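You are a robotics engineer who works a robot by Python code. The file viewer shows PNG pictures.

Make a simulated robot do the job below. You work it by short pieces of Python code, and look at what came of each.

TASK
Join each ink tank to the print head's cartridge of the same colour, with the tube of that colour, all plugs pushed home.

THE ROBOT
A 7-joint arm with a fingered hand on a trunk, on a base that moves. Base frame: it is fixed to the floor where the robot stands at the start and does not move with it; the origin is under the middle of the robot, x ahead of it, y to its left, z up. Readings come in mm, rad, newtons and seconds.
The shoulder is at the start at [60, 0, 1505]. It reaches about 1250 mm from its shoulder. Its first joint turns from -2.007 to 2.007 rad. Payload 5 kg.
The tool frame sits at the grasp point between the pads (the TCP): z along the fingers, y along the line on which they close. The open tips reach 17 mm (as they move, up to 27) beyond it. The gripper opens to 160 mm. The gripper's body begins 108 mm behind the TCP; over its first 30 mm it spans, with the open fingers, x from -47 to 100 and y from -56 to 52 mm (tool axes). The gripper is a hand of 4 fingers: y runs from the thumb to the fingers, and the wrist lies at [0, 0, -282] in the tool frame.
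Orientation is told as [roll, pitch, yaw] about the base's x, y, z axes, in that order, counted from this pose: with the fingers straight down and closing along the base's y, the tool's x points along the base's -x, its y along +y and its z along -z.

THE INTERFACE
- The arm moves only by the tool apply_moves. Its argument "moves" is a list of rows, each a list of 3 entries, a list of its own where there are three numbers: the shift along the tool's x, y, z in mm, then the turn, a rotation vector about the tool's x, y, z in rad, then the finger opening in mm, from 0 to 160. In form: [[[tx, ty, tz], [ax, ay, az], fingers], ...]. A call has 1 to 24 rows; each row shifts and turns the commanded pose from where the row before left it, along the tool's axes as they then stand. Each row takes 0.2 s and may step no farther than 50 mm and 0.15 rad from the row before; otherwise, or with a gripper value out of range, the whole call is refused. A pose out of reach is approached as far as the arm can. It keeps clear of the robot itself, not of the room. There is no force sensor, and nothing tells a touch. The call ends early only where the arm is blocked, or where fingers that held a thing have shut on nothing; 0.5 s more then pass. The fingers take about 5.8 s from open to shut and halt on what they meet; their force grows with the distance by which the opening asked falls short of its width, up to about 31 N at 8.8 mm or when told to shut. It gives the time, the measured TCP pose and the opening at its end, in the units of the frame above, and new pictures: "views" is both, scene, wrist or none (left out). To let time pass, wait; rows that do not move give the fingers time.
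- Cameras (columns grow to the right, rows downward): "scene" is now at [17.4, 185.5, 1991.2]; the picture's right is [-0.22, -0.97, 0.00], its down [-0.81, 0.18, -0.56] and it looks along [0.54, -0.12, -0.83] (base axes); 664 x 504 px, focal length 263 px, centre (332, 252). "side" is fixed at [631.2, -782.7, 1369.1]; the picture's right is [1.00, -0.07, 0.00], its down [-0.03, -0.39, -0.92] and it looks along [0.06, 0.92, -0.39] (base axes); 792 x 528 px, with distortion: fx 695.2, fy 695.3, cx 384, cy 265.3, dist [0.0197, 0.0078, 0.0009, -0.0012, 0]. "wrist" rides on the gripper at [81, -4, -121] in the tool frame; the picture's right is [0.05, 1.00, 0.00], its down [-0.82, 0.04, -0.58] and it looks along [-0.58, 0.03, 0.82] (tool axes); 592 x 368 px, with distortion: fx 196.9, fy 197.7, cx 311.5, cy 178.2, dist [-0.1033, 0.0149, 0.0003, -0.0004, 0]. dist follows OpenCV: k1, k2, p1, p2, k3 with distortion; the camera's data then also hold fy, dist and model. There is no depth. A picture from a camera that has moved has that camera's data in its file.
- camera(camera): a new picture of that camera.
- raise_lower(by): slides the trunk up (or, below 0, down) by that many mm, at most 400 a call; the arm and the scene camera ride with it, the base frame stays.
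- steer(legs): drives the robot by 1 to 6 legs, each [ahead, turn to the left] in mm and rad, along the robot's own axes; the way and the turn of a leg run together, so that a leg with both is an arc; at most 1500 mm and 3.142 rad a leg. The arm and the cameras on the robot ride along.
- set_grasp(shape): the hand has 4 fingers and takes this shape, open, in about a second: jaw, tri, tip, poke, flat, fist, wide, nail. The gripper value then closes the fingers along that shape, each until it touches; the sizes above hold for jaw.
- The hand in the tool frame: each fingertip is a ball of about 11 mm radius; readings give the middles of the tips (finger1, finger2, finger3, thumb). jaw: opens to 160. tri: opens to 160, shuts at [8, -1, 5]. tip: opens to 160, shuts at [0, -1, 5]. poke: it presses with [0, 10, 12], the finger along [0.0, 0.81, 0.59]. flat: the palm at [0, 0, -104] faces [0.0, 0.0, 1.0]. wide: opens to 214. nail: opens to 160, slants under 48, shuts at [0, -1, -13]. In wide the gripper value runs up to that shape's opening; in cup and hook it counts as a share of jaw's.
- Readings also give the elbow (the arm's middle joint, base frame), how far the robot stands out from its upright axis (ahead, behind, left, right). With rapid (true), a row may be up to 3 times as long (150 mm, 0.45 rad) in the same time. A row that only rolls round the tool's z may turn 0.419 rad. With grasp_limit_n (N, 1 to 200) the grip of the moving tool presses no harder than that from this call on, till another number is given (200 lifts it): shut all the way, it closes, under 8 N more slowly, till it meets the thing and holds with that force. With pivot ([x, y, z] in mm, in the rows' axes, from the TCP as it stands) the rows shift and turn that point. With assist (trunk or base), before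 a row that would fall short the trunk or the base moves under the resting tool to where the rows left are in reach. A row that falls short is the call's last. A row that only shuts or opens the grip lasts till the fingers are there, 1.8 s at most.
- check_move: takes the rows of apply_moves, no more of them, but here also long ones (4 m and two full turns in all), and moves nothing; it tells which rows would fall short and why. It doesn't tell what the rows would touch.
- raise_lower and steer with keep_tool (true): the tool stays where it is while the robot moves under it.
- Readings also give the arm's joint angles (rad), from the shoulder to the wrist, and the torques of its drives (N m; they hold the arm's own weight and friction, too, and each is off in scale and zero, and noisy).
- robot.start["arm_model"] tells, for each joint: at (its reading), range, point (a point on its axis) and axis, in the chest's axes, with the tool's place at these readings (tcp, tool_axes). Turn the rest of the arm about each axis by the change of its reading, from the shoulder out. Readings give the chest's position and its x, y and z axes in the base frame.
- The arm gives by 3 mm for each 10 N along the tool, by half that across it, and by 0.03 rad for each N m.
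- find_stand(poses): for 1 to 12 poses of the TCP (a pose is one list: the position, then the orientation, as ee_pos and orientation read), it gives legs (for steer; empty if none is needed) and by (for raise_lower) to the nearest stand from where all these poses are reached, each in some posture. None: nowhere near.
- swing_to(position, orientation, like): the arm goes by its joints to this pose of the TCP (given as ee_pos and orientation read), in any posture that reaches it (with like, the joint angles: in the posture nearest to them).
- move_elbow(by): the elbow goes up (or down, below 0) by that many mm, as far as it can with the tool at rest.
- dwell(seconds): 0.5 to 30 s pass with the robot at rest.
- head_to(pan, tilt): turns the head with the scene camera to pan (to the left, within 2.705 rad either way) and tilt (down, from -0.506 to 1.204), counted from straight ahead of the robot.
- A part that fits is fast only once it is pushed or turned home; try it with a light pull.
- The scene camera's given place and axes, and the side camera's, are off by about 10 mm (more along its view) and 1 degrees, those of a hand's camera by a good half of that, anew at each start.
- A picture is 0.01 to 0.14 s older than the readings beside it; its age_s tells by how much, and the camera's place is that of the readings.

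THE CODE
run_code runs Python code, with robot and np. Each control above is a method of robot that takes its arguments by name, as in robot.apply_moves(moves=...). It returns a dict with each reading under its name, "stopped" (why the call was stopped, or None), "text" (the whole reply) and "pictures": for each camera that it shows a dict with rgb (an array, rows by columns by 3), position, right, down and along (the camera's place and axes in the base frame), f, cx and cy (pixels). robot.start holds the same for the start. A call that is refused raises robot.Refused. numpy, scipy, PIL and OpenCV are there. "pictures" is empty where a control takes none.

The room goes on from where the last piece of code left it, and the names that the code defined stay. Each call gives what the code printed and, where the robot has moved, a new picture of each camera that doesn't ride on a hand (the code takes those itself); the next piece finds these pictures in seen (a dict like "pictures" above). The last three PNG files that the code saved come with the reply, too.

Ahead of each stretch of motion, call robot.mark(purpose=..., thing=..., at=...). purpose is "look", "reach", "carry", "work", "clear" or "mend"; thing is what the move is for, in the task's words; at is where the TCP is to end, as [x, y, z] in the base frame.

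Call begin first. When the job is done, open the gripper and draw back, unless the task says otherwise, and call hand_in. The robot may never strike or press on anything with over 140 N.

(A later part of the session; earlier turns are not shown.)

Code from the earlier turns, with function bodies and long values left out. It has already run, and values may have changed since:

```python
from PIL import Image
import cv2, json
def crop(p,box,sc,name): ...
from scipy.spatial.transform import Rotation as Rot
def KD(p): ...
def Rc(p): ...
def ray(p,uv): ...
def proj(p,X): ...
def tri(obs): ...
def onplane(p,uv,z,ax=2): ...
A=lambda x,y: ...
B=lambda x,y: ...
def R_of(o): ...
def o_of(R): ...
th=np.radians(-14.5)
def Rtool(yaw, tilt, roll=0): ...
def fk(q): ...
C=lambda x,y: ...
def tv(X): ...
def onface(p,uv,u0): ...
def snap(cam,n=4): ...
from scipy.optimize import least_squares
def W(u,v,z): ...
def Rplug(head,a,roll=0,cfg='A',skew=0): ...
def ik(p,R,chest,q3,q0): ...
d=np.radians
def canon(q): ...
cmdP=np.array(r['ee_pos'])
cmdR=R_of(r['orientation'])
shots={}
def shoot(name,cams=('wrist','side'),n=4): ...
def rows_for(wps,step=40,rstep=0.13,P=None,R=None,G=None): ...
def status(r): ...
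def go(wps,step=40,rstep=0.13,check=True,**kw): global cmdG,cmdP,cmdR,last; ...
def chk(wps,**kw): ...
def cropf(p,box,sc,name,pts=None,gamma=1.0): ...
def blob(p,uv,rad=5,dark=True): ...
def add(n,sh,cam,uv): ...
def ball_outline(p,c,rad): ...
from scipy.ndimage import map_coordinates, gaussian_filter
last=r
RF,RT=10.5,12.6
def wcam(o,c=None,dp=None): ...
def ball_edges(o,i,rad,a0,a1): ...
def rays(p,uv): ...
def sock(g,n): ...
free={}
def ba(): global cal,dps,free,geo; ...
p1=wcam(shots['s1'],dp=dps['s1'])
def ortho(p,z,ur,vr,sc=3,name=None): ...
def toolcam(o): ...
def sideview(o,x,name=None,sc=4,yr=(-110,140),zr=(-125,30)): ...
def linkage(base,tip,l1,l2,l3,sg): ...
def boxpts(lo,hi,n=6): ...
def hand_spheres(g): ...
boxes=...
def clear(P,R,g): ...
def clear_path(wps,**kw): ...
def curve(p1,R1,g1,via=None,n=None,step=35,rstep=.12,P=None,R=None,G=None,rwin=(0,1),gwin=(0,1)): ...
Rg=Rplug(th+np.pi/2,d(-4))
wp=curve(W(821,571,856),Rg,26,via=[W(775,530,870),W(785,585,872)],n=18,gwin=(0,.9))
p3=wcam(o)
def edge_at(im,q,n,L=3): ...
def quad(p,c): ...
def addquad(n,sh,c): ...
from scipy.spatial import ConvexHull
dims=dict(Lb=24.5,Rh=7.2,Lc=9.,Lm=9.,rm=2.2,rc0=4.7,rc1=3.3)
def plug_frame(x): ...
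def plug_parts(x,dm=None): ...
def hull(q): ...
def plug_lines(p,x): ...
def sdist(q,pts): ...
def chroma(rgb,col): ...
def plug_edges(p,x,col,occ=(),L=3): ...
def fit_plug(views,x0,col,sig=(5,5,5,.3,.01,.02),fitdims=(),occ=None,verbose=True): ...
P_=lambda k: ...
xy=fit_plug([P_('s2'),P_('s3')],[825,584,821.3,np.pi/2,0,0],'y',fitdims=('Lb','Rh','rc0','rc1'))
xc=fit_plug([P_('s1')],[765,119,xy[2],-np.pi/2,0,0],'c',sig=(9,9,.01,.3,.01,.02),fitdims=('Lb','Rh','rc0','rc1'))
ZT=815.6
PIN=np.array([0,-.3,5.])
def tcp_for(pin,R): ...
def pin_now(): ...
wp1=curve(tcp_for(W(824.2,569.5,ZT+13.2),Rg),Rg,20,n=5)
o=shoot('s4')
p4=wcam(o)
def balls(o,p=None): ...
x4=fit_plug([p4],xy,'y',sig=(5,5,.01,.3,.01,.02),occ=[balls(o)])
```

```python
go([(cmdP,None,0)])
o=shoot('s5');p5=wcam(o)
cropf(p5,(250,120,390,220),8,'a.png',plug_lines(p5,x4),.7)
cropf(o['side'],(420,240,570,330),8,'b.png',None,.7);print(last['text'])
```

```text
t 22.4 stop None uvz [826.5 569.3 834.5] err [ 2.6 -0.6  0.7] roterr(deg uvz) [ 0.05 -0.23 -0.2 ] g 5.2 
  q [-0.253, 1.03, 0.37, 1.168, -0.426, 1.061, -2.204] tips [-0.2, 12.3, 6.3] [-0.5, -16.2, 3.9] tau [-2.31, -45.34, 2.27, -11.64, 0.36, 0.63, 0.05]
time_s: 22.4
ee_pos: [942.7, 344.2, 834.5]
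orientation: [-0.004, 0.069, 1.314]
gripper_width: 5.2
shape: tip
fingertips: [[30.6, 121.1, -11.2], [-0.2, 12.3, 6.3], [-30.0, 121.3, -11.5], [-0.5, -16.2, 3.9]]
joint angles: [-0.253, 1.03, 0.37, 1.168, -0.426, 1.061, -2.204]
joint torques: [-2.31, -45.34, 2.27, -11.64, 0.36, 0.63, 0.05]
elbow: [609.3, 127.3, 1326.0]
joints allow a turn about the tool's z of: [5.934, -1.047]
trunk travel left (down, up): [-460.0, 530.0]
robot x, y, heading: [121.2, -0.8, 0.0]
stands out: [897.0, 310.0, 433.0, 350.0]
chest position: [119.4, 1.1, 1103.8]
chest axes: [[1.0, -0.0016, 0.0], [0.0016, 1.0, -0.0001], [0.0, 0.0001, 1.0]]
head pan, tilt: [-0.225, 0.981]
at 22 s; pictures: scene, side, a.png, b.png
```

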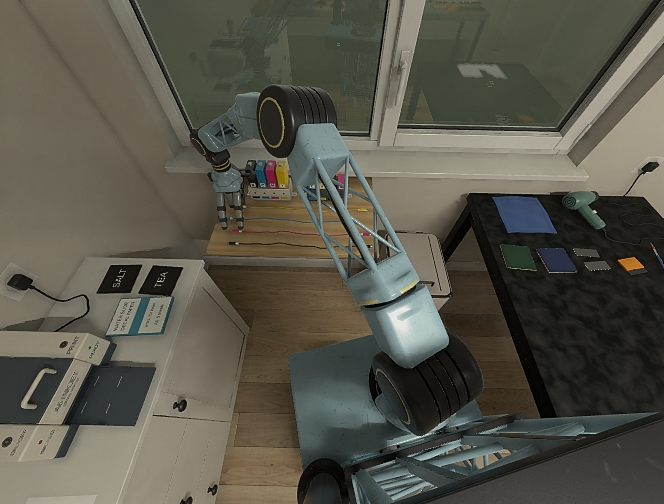

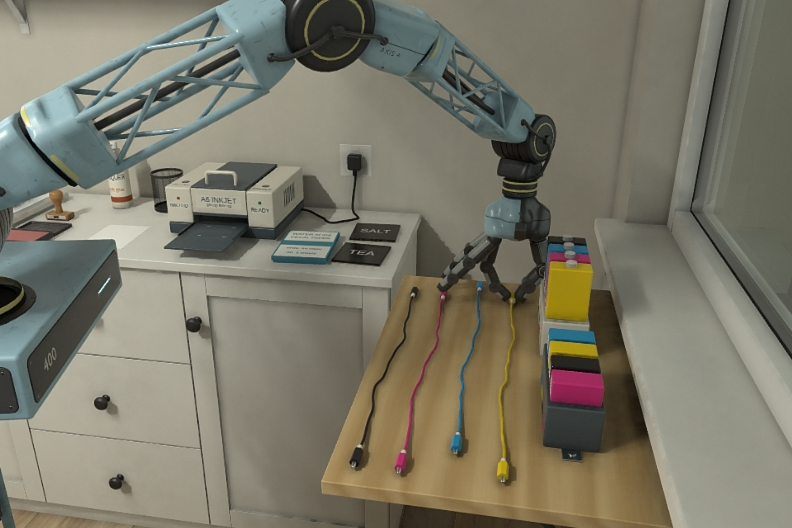

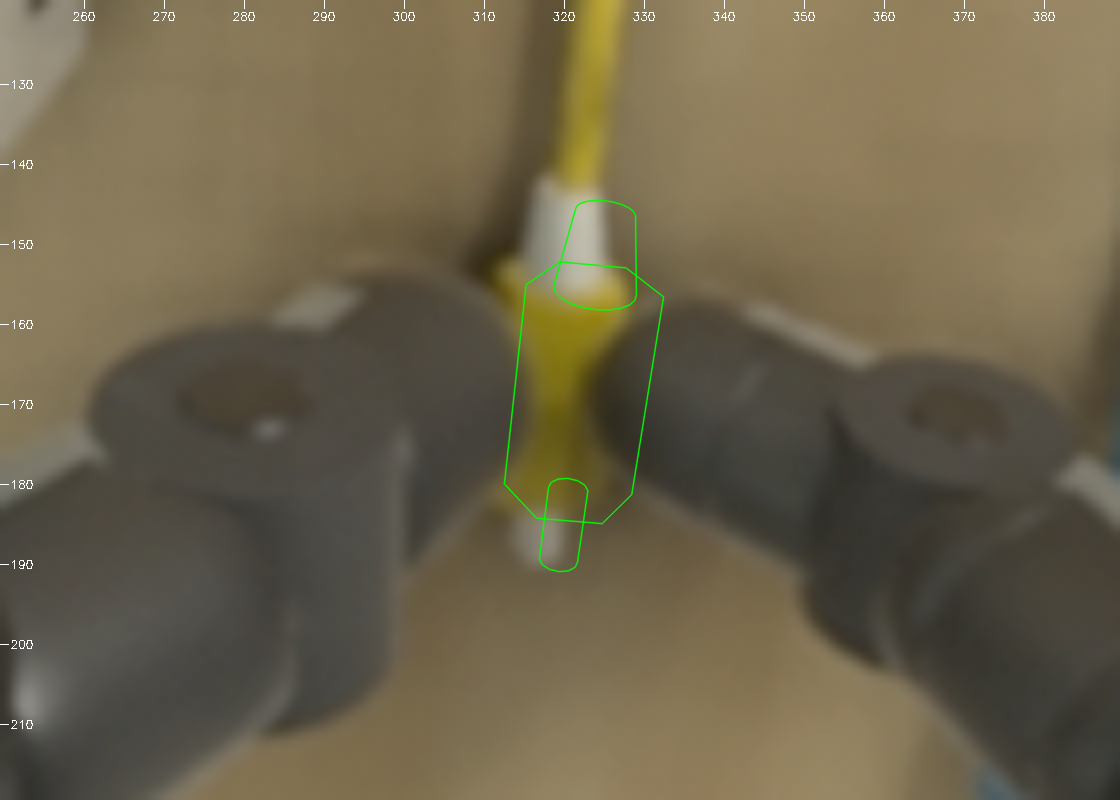

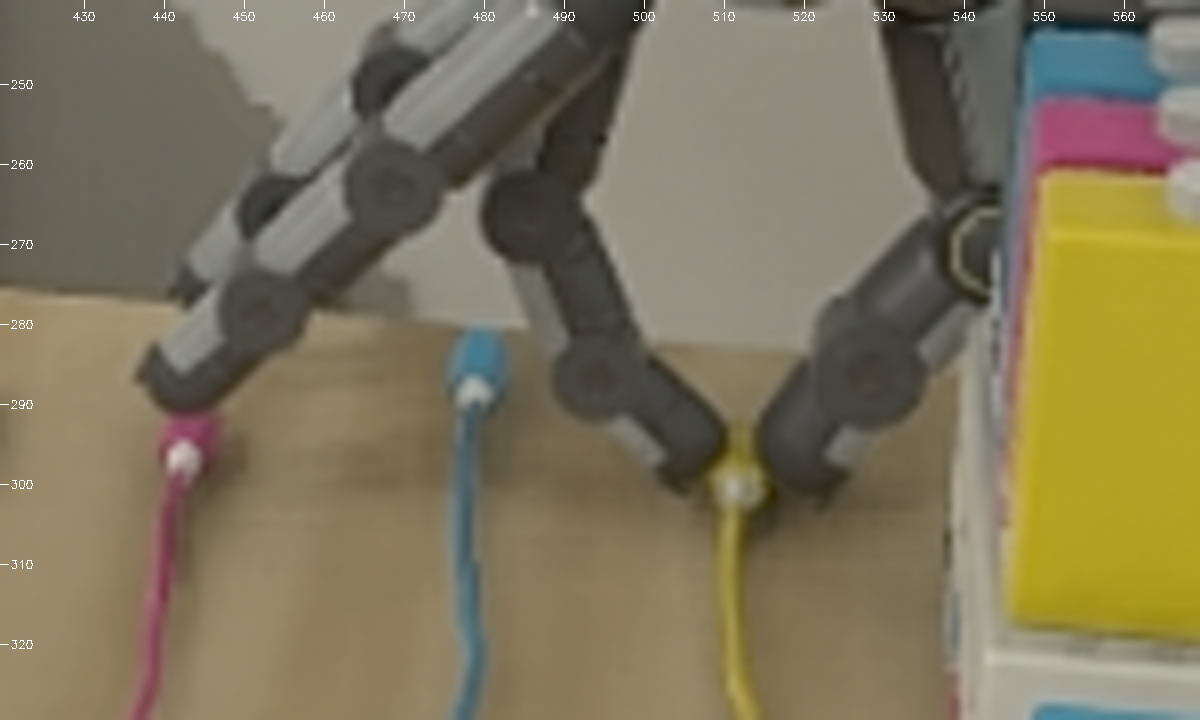

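```python
tgt=cmdP+W(-27,-2,4)
robot.mark(purpose='carry',thing='yellow tube, left plug',at=[float(x) for x in tgt])
go(curve(tgt,cmdR,0,via=[cmdP+W(-3,0,7)],n=6))
o=shoot('s6');p6=wcam(o)
cropf(p6,(250,120,390,220),8,'a.png',None,.7)
cropf(o['side'],(420,240,570,330),8,'b.png',None,.7);
```

```text
t 24.1 stop None uvz [798.4 569.6 840.7] err [1.5 1.7 2.9] roterr(deg uvz) [ 0.22 -0.29 -0.14] g 2.8 
  q [-0.258, 0.981, 0.372, 1.258, -0.428, 1.021, -2.169] tips [-0.1, 5.8, 3.4] [-0.3, -13.0, 2.1] tau [-2.72, -40.25, 2.12, -7.9, 0.8, 1.23, 0.1]
at 24 s; pictures: scene, side, a.png, b.png
```

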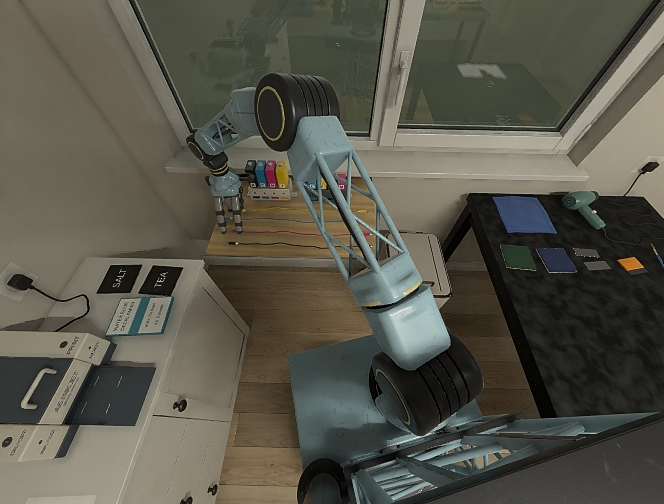

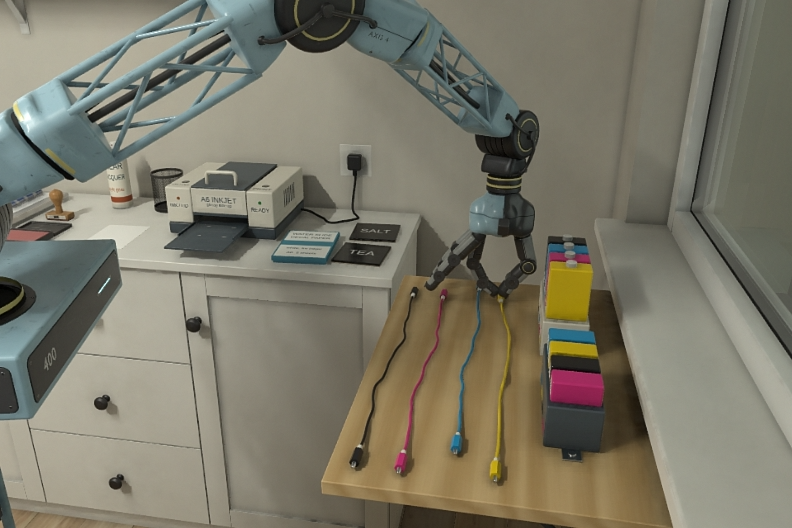

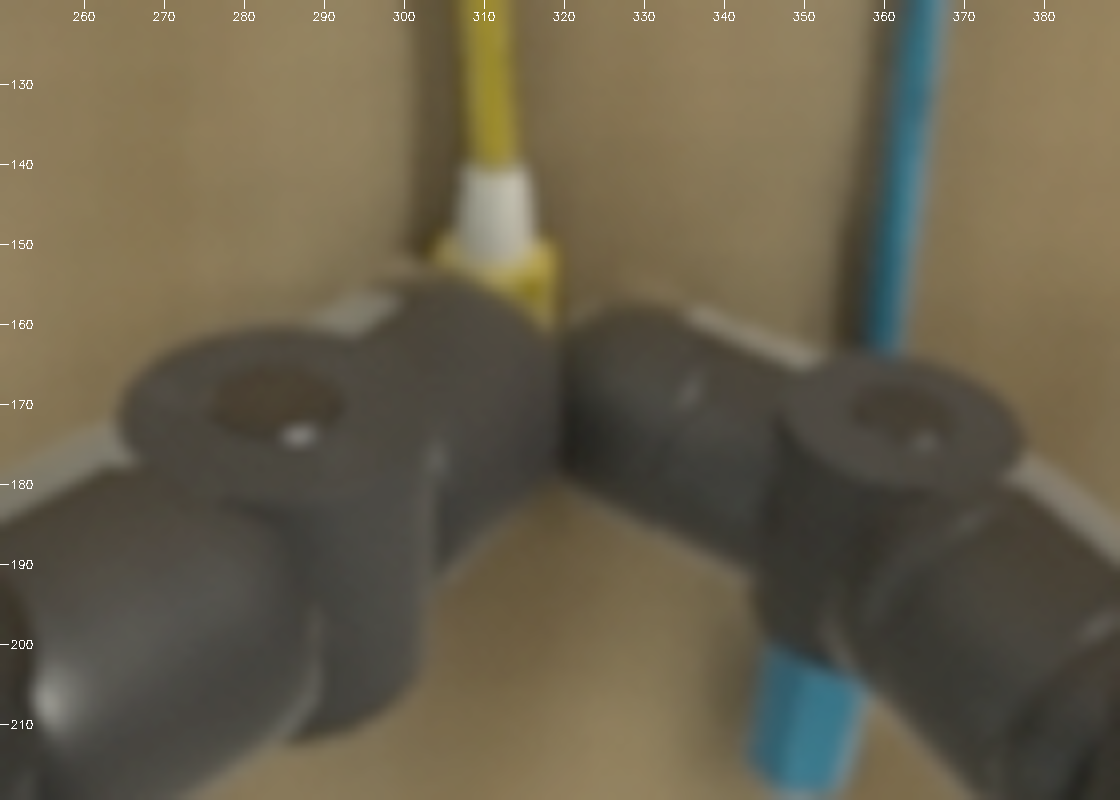

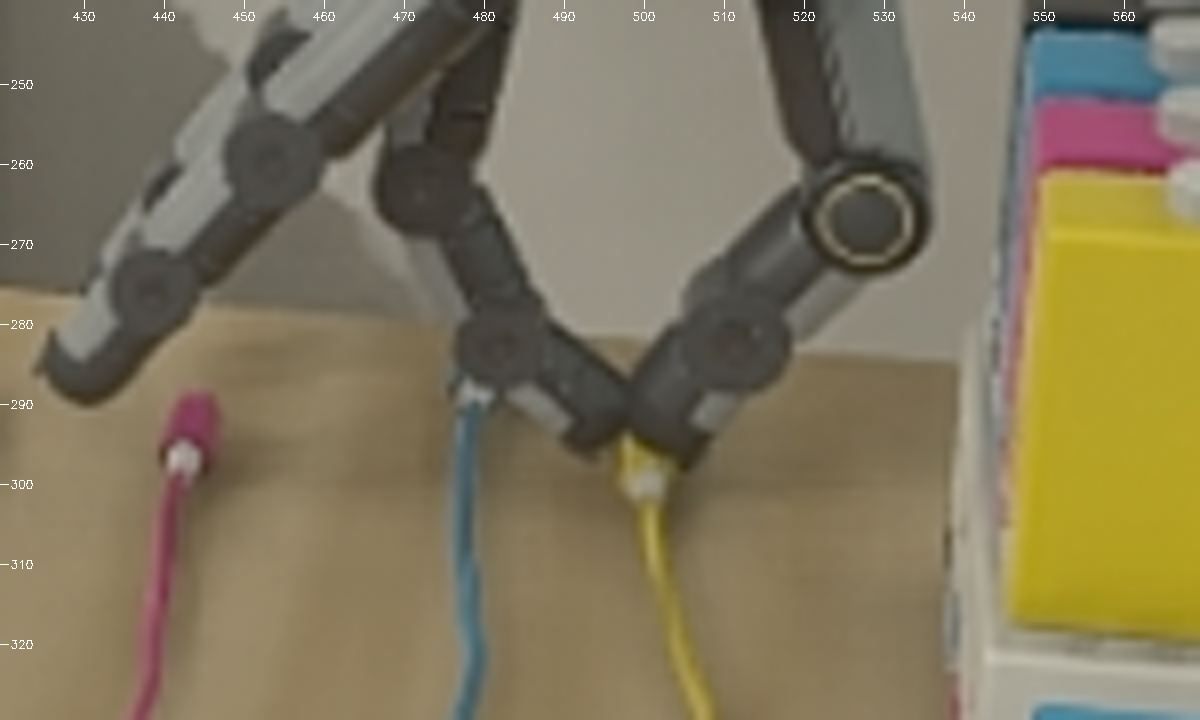

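```python
Rg2=Rplug(th+np.pi/2,d(6))
tgt=tcp_for(W(801,558,ZT+27),Rg2)
robot.mark(purpose='mend',thing='yellow tube, left plug',at=[float(x) for x in tgt])
wp=curve(tgt,Rg2,17,via=[cmdP+W(0,0,11)],n=5,gwin=(.3,1),rwin=(.2,1));clear_path(wp)
go(wp)
o=shoot('s7');p7=wcam(o)
cropf(p7,(0,0,592,368),2,'a.png',None,.8)
cropf(p7,(250,110,390,230),8,'b.png',None,.7)
ortho(p7,ZT,(660,900),(460,700),4,'c.png');
```

```text
{'tankholder': (12.1, 'knuckle', '7/7'), 'tanks': (12.6, 'knuckle', '7/7'), 'table': (8.5, 'thumb2', '1/7')}
t 25.8 stop None uvz [801.4 558.5 847.2] err [ 0.7  1.1 -0.4] roterr(deg uvz) [-0.5  -0.4  -0.14] g 15.6 
  q [-0.14, 0.925, 0.447, 1.393, -0.377, 0.841, -2.232] tips [-0.5, 19.6, 6.8] [0.4, -20.8, 4.5] tau [-0.45, -44.53, 3.76, -13.74, 0.29, 0.16, 0.02]
at 27 s; pictures: scene, side, a.png, b.png, c.png
```

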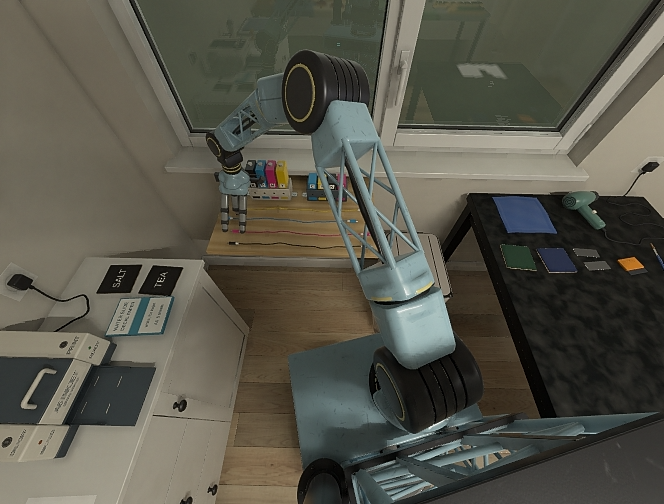

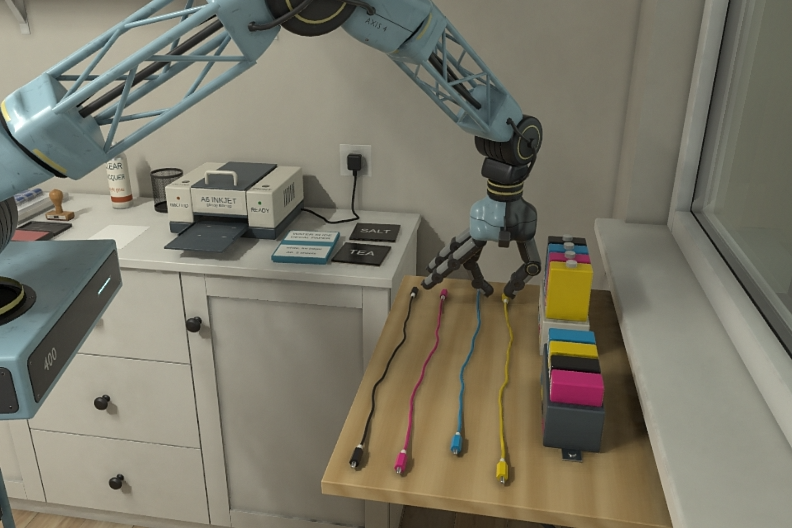

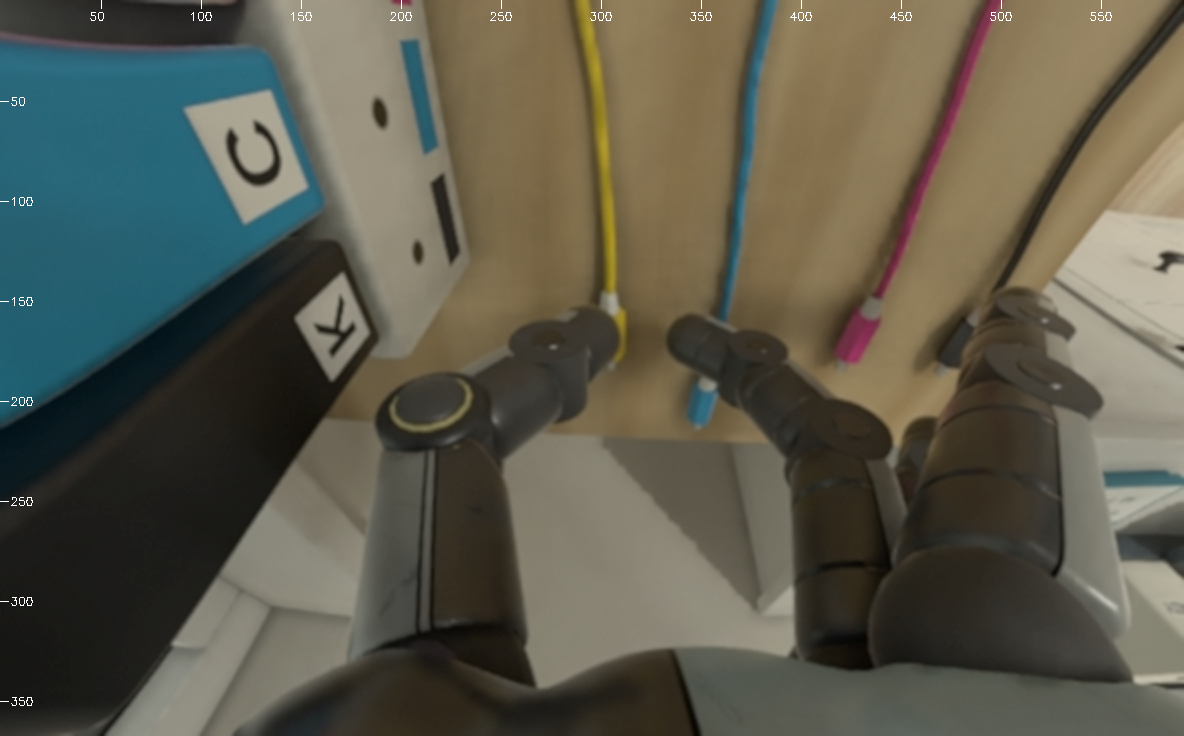

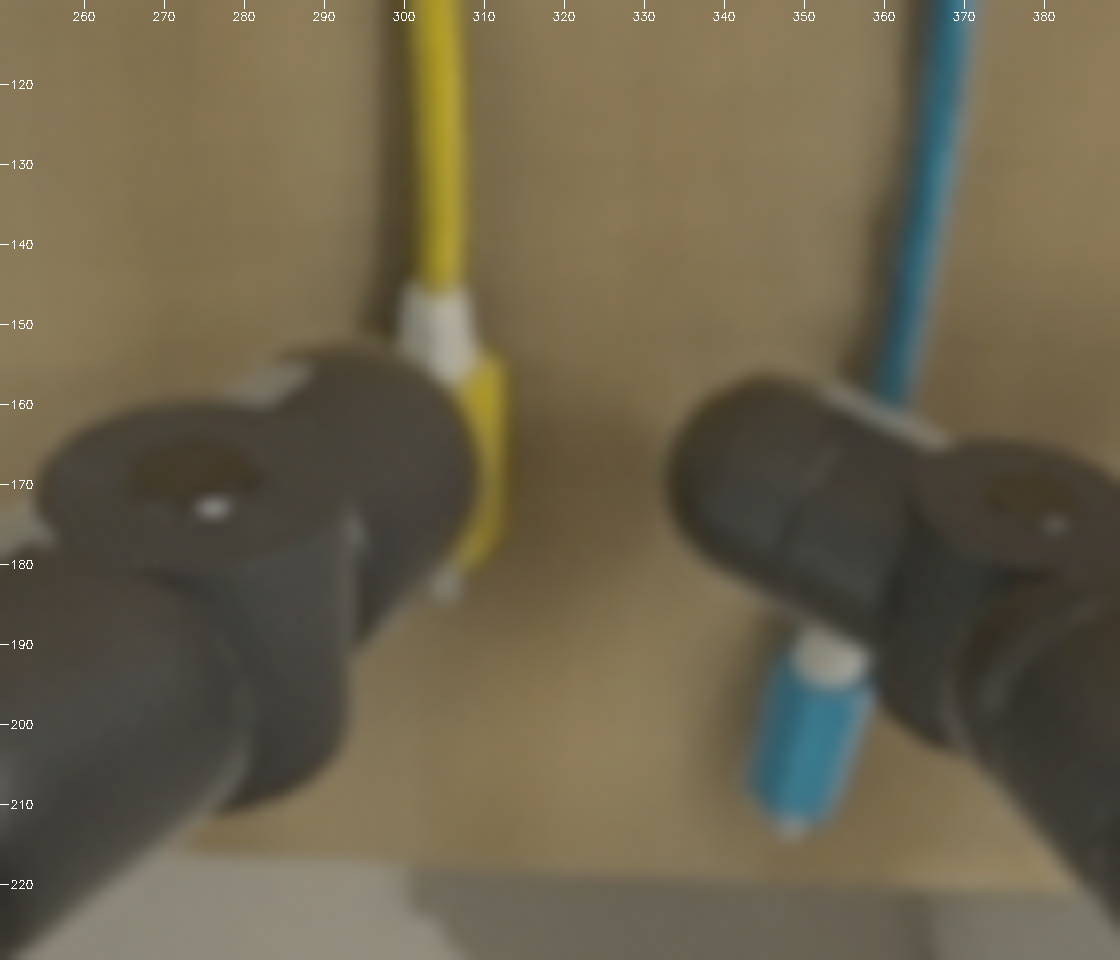

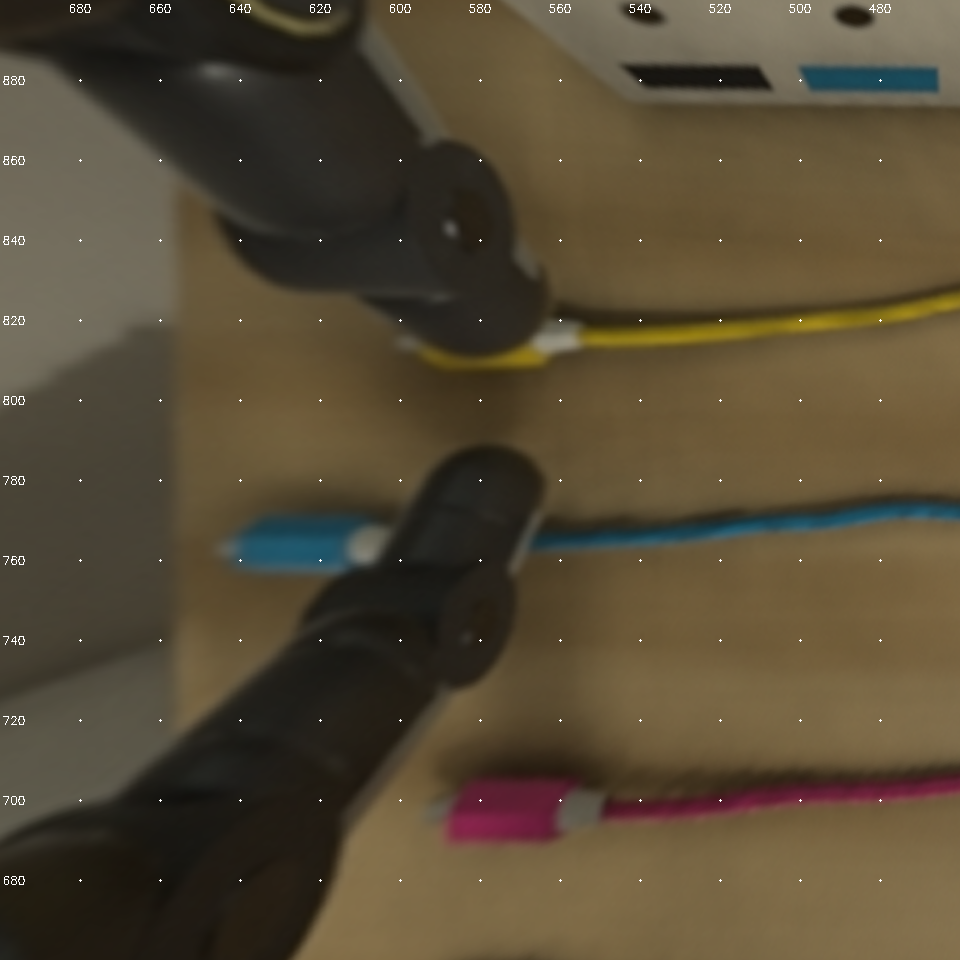

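```python
addquad('LtK','s7',[(170.5,135.5),(187,166),(166,190),(147,158.5)])
addquad('LtC','s2',[(309.3,219),(329,219.7),(329.2,239.8),(308.6,239.2)]);addquad('LtC','s7',[(135,44.5),(154,93.5),(122,112),(91.5,53)])
add('tK','s7','wrist',blob(p7,(209,126),7));add('tC','s7','wrist',blob(p7,(190,56.5),9))
ba();p7=P_('s7')
x7=fit_plug([p7],[815,585,821.6,np.pi/2+.03,0,0],'y',sig=(5,5,.01,.3,.01,.02),occ=[balls(shots['s7'],p7)])
print('edge',[tv(onplane(p7,uv,ZT)) for uv in [(280,216.3),(330,218.8),(375,220.8)]])
cropf(p7,(270,130,350,200),10,'c.png',plug_lines(p7,x7),.7)
def on_plug(x,L):
    c,R=plug_frame(x);return c-R[:,0]*L
Rg=Rplug(th+x7[3],d(0),d(1))
pin=on_plug(x7,15);pin[2]=ZT+12.9
tgt=tcp_for(pin,Rg)-Rg[:,1]*(-0.7)
wp=curve(tgt,Rg,17,via=[tgt+W(0,0,16)],n=6,rwin=(0,.7));clear_path(wp);print(tv(tgt))
```

```text
LtK s7 2.5
LtC s2 0.5
LtC s7 0.6
s1 rms 0.11 dp [-0.19  0.02  0.32] [ 0.03 -0.02 -0.01]
s2 rms 0.13 dp [ 0.03  0.34 -0.04] [ 0.08 -0.03  0.07]
s3 rms 0.07 dp [ 0.23 -0.39 -0.1 ] [-0.   -0.   -0.01]
s7 rms 0.07 dp [-0.06  0.03 -0.18] [0.01 0.02 0.  ]
 ball s0 1 21 -0.14 0.72
 ball s0 3 18 0.44 0.42
 ball s2 1 18 -0.2 1.01
 ball s2 3 17 -0.08 0.31
 ball s3 1 20 0.35 0.16
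 ball s3 3 17 -0.23 0.59
cal [ 3.103 -4.847 -1.066  0.016 -0.015  0.007] +- [0.367 0.398 0.279 0.002 0.003 0.002]
geo [870.804 230.147 871.727 461.04  855.697  38.047  -0.009] +- [0.729 0.41  0.467 0.255 0.392 0.114 0.003]
y uvz [812.69 582.87 821.6 ] head/pitch/roll [95.8 -0.  -0.1] n [[24, 6]] rms 0.33 {}
edge [array([843.618, 655.272, 815.6  ]), array([783.291, 655.363, 815.6  ]), array([727.895, 655.845, 815.6  ])]
{'tankholder': (11.6, 'knuckle', '1/8'), 'tanks': (8.7, 'bulge', '8/8'), 'table': (0.7, 'thumb2', '8/8')}
[813.296 567.854 833.517]
at 27 s; pictures: c.png
```

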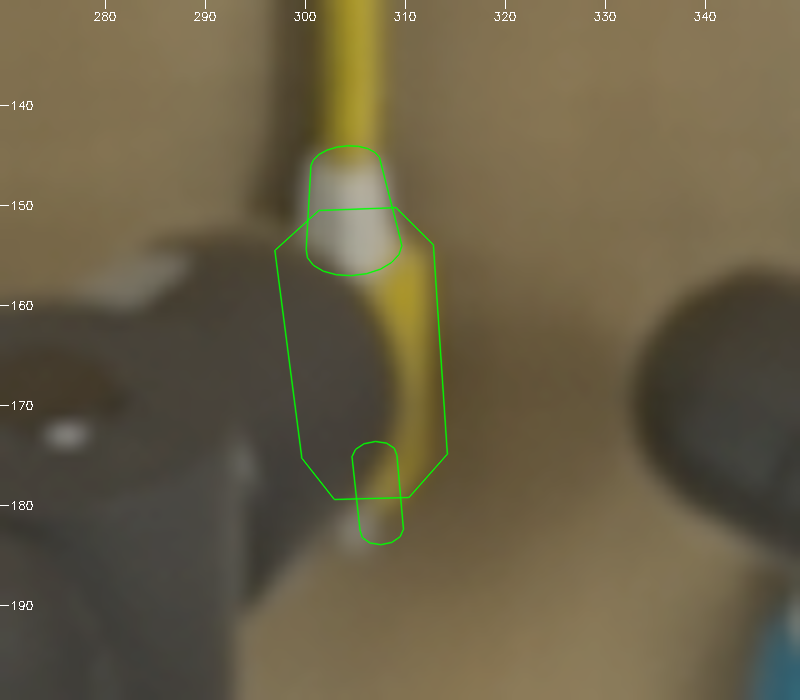

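```python
a=tv(onplane(p7,(305.2,183.3),821.6));b=tv(onplane(p7,(303.8,146),821.6));print(a,b,np.linalg.norm(a-b))
hd=np.arctan2(*(a-b)[1::-1]);e=(a-b)/np.linalg.norm(a-b);x7=np.r_[(a+b)/2+e*11.2,hd,0,0];print(x7,np.degrees(hd))
Rg=Rplug(th+hd,d(0),d(1))
pin=on_plug(x7,15);pin[2]=ZT+12.9
tgt=tcp_for(pin,Rg)+Rg[:,1]*0.9
wp=curve(tgt,Rg,17,via=[tgt+W(0,0,16)],n=6,rwin=(0,.7));clear_path(wp)
robot.mark(purpose='reach',thing='yellow tube, left plug',at=[float(x) for x in tgt])
go(wp)
o=shoot('s8');cropf(o['wrist'],(250,120,390,220),8,'a.png',None,.7)
go([(cmdP,None,0)],grasp_limit_n=4)
o=shoot('s9');cropf(o['wrist'],(250,120,390,220),8,'b.png',None,.7)
cropf(o['side'],(420,240,570,330),8,'c.png',None,.7);
```

```text
[814.111 593.37  821.6  ] [816.119 551.394 821.6  ] 42.024271449624806
[814.58  583.569 821.6     1.619   0.      0.   ] 92.73942074868013
{'tankholder': (11.2, 'knuckle', '6/6'), 'tanks': (7.8, 'bulge', '6/6'), 'table': (0.7, 'thumb2', '6/6')}
t 28.0 stop None uvz [814.9 569.3 835.3] err [0.7 0.7 1.8] roterr(deg uvz) [-0.05 -0.14 -0.03] g 15.7 
  q [-0.202, 1.005, 0.419, 1.241, -0.412, 0.993, -2.262] tips [-0.5, 19.6, 6.8] [0.4, -20.8, 4.5] tau [-2.82, -44.84, 3.19, -11.91, 0.4, 0.16, 0.09]
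t 29.3 stop None uvz [815.  570.  833.8] err [0.9 1.5 0.3] roterr(deg uvz) [-0.05 -0.26 -0.03] g 5.8 
  q [-0.202, 1.004, 0.419, 1.243, -0.414, 0.99, -2.26] tips [-0.3, 11.9, 5.8] [0.0, -16.0, 3.9] tau [-1.83, -44.48, 3.04, -12.14, 0.43, 0.56, 0.03]
at 29 s; pictures: scene, side, a.png, b.png, c.png
```

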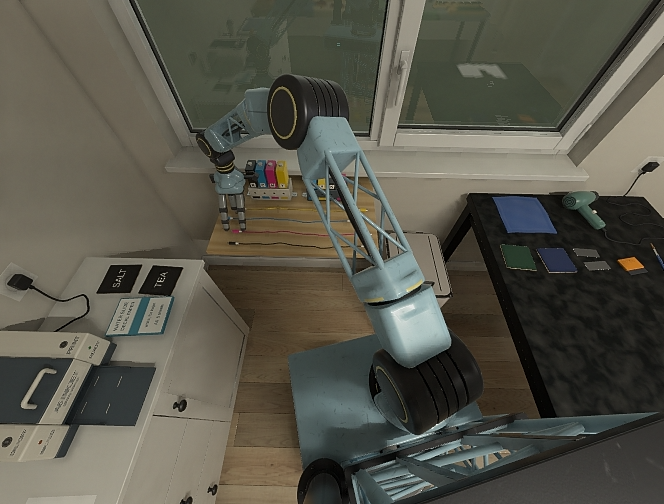

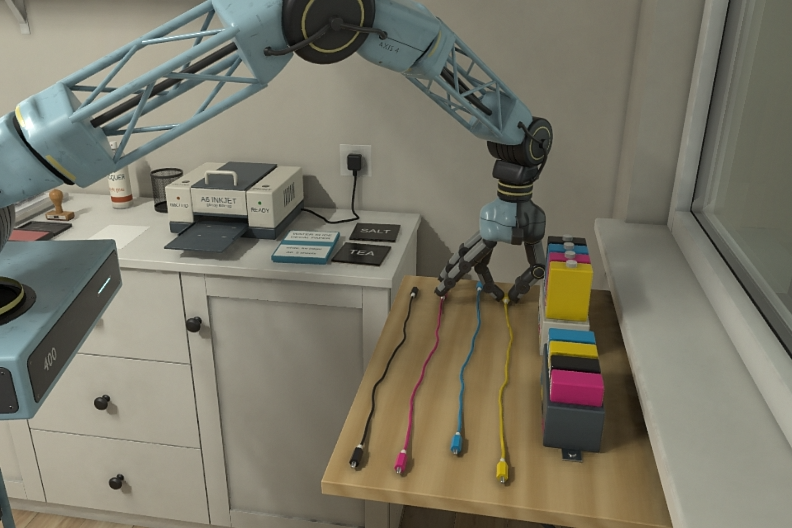

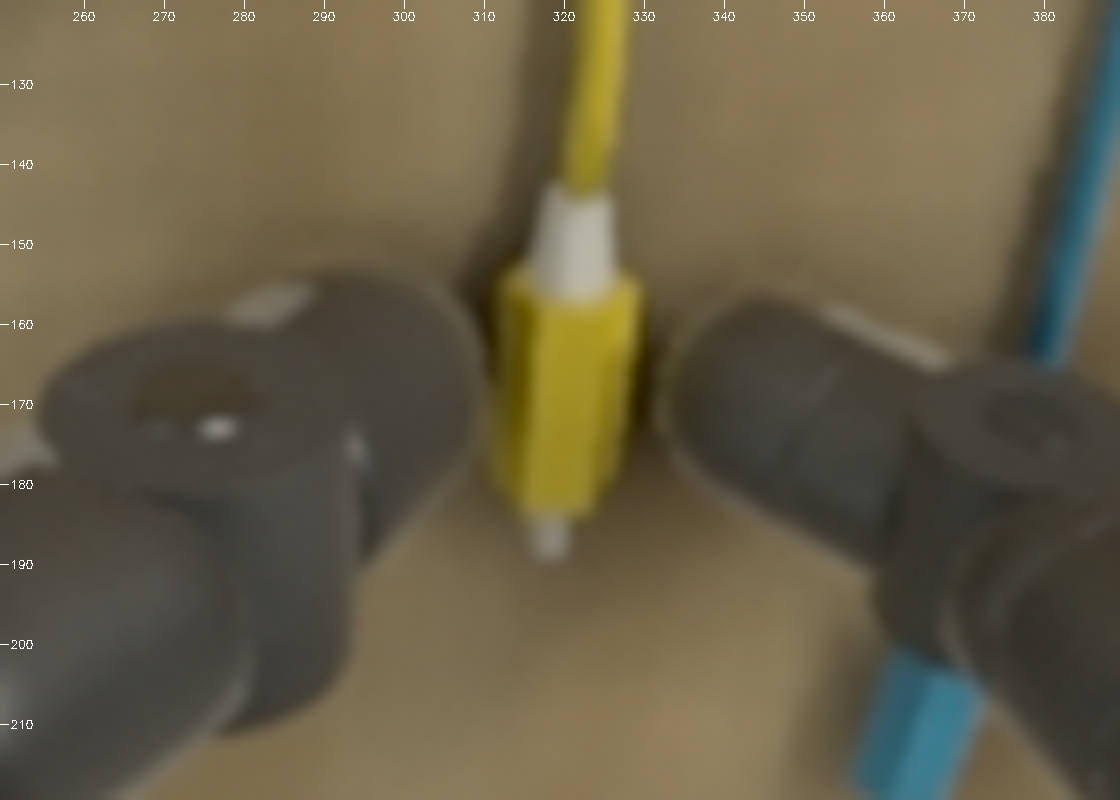

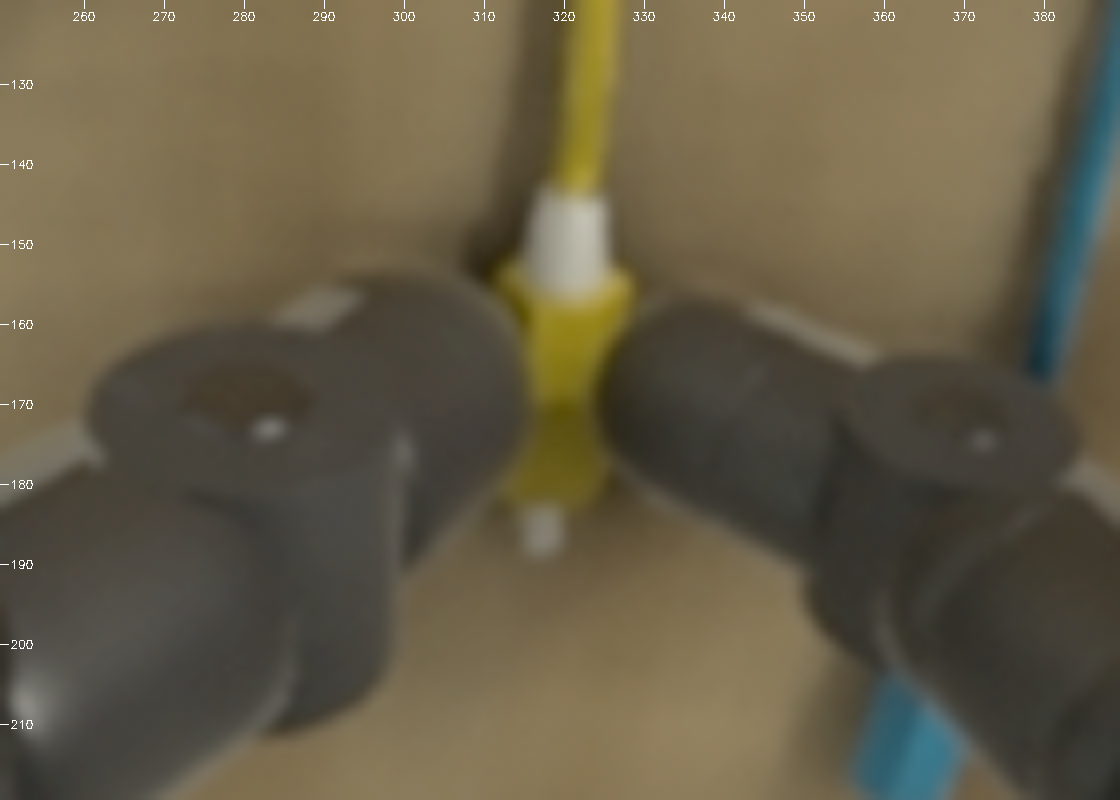

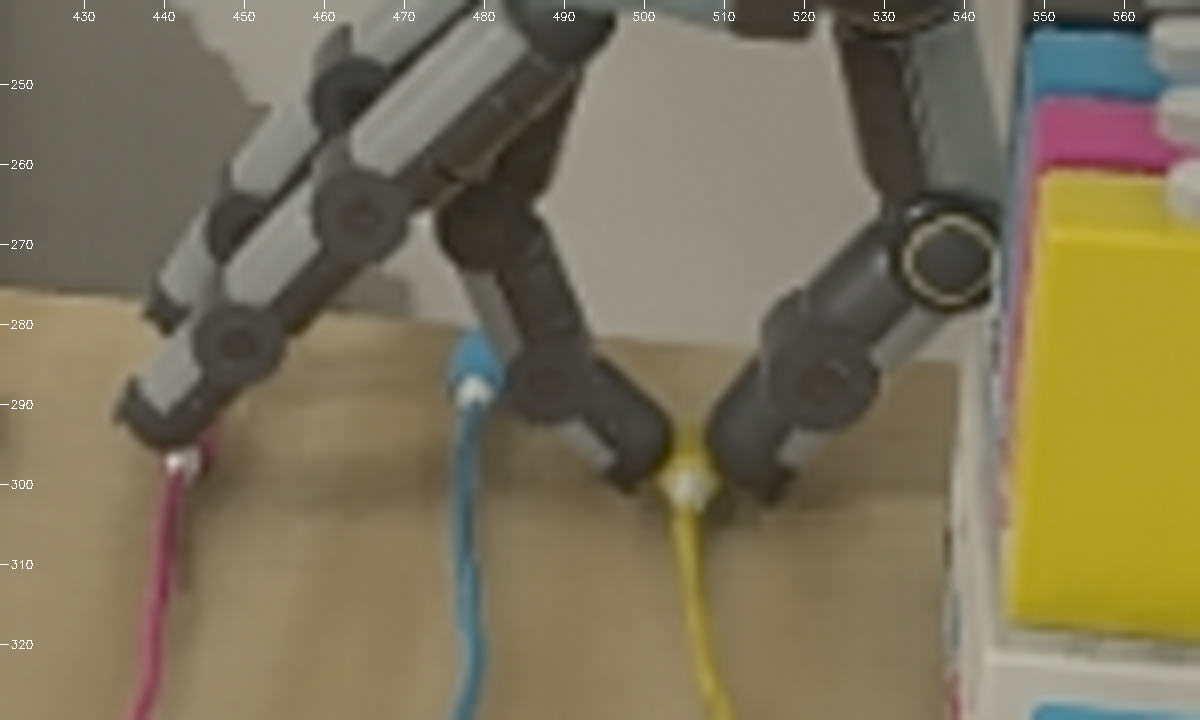

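```python
robot.mark(purpose='carry',thing='yellow tube, left plug',at=[float(x) for x in W(812,672,836)])
tgt=cmdP+W(-1,45,3)
go(curve(tgt,cmdR,0,via=[cmdP+W(0,0,3.5),cmdP+W(0,12,3)],n=6))
o=shoot('s10');cropf(o['wrist'],(250,120,390,220),8,'b.png',None,.7)
cropf(o['side'],(420,240,570,330),8,'c.png',None,.7);
```

```text
t 30.9 stop None uvz [813.3 614.7 836.8] err [0.1 1.2 0.3] roterr(deg uvz) [-0.06 -0.03  0.03] g 4.9 
  q [-0.264, 1.061, 0.421, 1.115, -0.41, 1.059, -2.244] tips [0.0, 11.0, 6.0] [-0.4, -14.9, 4.1] tau [-1.84, -47.9, 2.61, -12.95, 0.16, -0.01, 0.12]
at 31 s; pictures: scene, side, b.png, c.png
```

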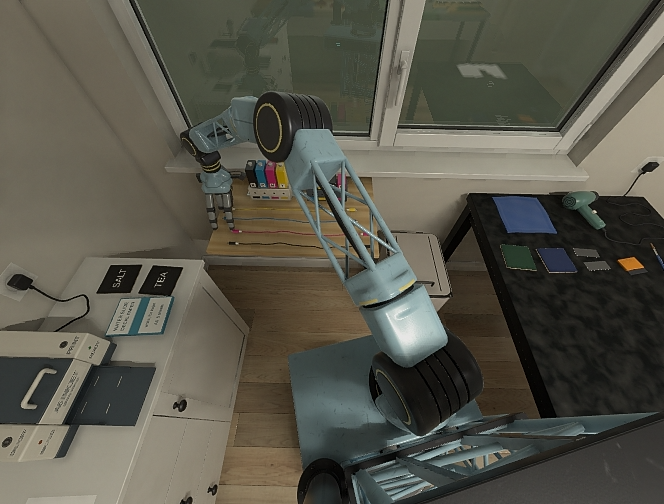

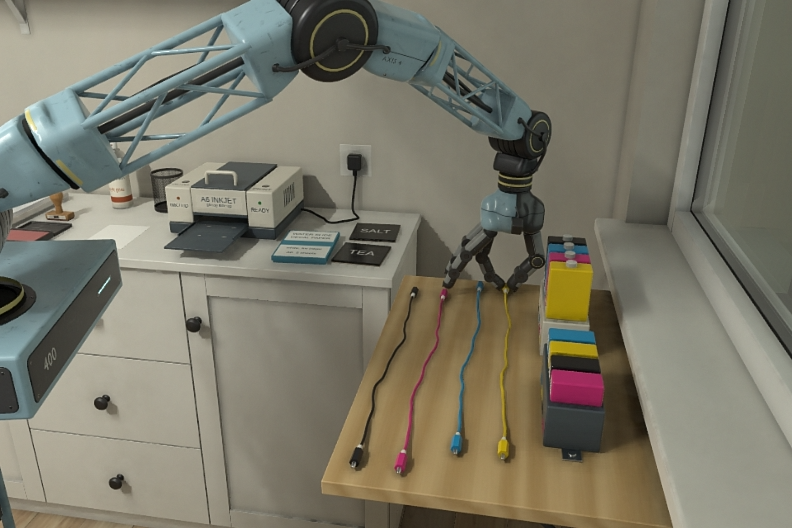

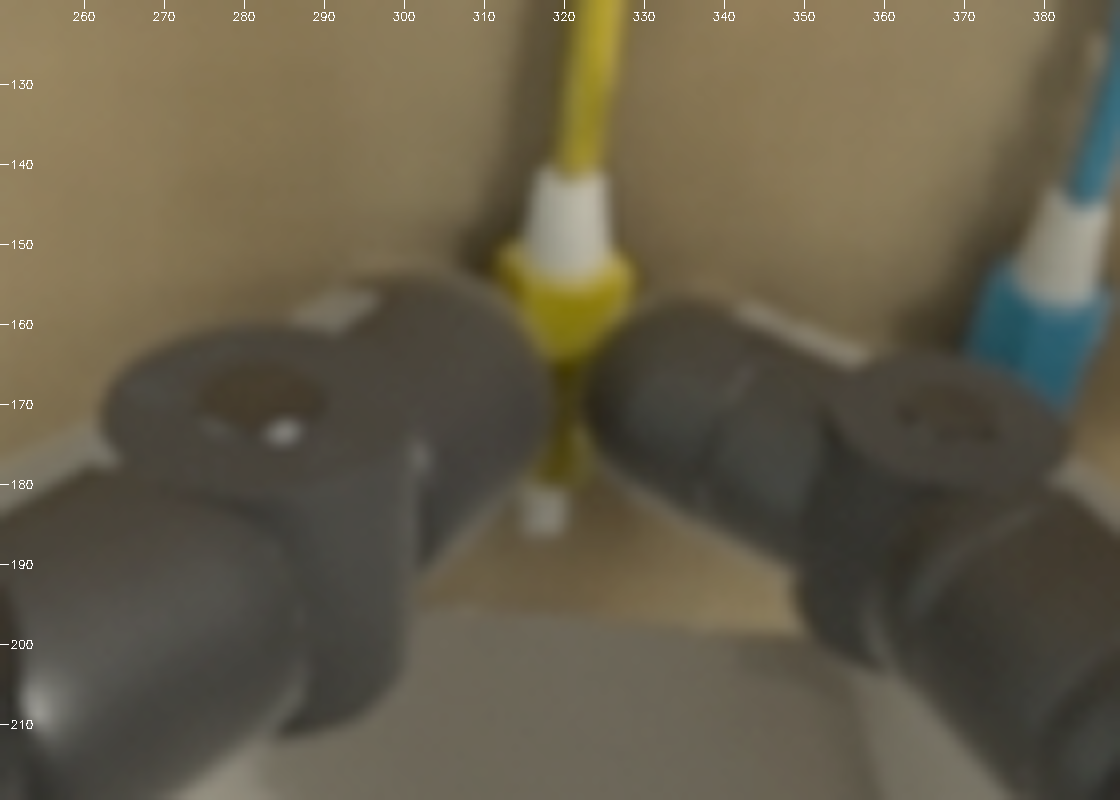

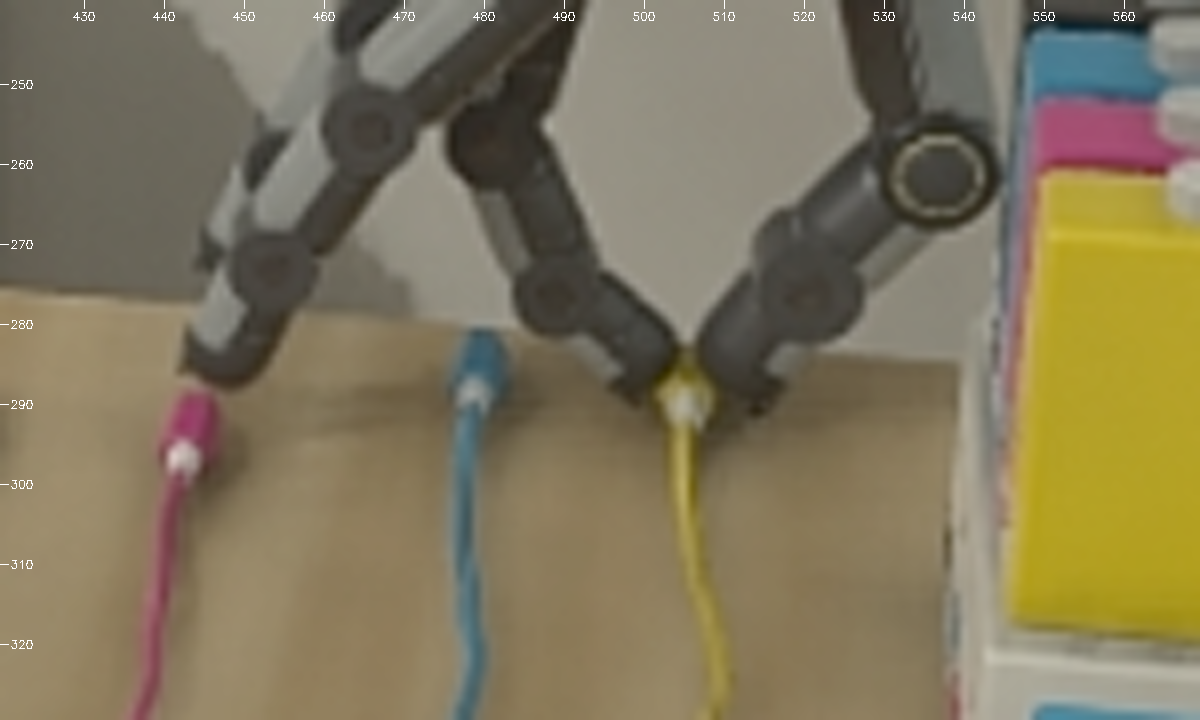

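```python
for k in shots: print(k,shots[k]['g'],shots[k]['tips'].tolist())
Image.fromarray(np.vstack([cropf(shots[k]['wrist'],(0,60,592,300),2,None,None,.8) for k in ('s9','s10')])).save('a.png')
```

```text
s0 160.0 [[30.1, 123.1, -13.6], [0.0, 89.3, 6.0], [-30.0, 122.9, -12.7], [-0.1, -93.4, 4.4]]
s1 108.5 [[30.1, 121.2, -11.4], [0.1, 63.6, 6.2], [-30.6, 122.5, -12.4], [0.8, -68.0, 4.2]]
s2 109.3 [[30.1, 124.0, -15.1], [-0.2, 64.5, 6.3], [-29.7, 116.7, -8.2], [0.8, -68.0, 4.2]]
s3 27.0 [[30.4, 122.5, -13.7], [0.0, 23.1, 5.9], [-29.9, 123.7, -13.9], [0.4, -25.0, 3.4]]
s4 19.5 [[29.9, 124.1, -14.6], [-0.1, 20.3, 6.5], [-29.7, 124.6, -16.1], [0.1, -21.8, 4.5]]
s5 5.2 [[30.6, 121.1, -11.2], [-0.2, 12.3, 6.3], [-30.0, 121.3, -11.5], [-0.5, -16.2, 3.9]]
s6 2.8 [[30.1, 117.3, -8.6], [-0.1, 5.8, 3.4], [-30.4, 115.1, -7.3], [-0.3, -13.0, 2.1]]
s7 15.6 [[29.8, 125.0, -15.3], [-0.5, 19.6, 6.8], [-30.1, 124.3, -15.3], [0.4, -20.8, 4.5]]
s8 15.7 [[29.8, 125.0, -15.3], [-0.5, 19.6, 6.8], [-30.1, 124.3, -15.3], [0.4, -20.8, 4.5]]
s9 5.8 [[30.3, 114.2, -5.9], [-0.3, 11.9, 5.8], [-29.9, 113.2, -5.3], [0.0, -16.0, 3.9]]
s10 4.9 [[30.3, 106.0, -0.9], [0.0, 11.0, 6.0], [-30.3, 104.6, -1.0], [-0.4, -14.9, 4.1]]
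at 31 s; pictures: a.png
```

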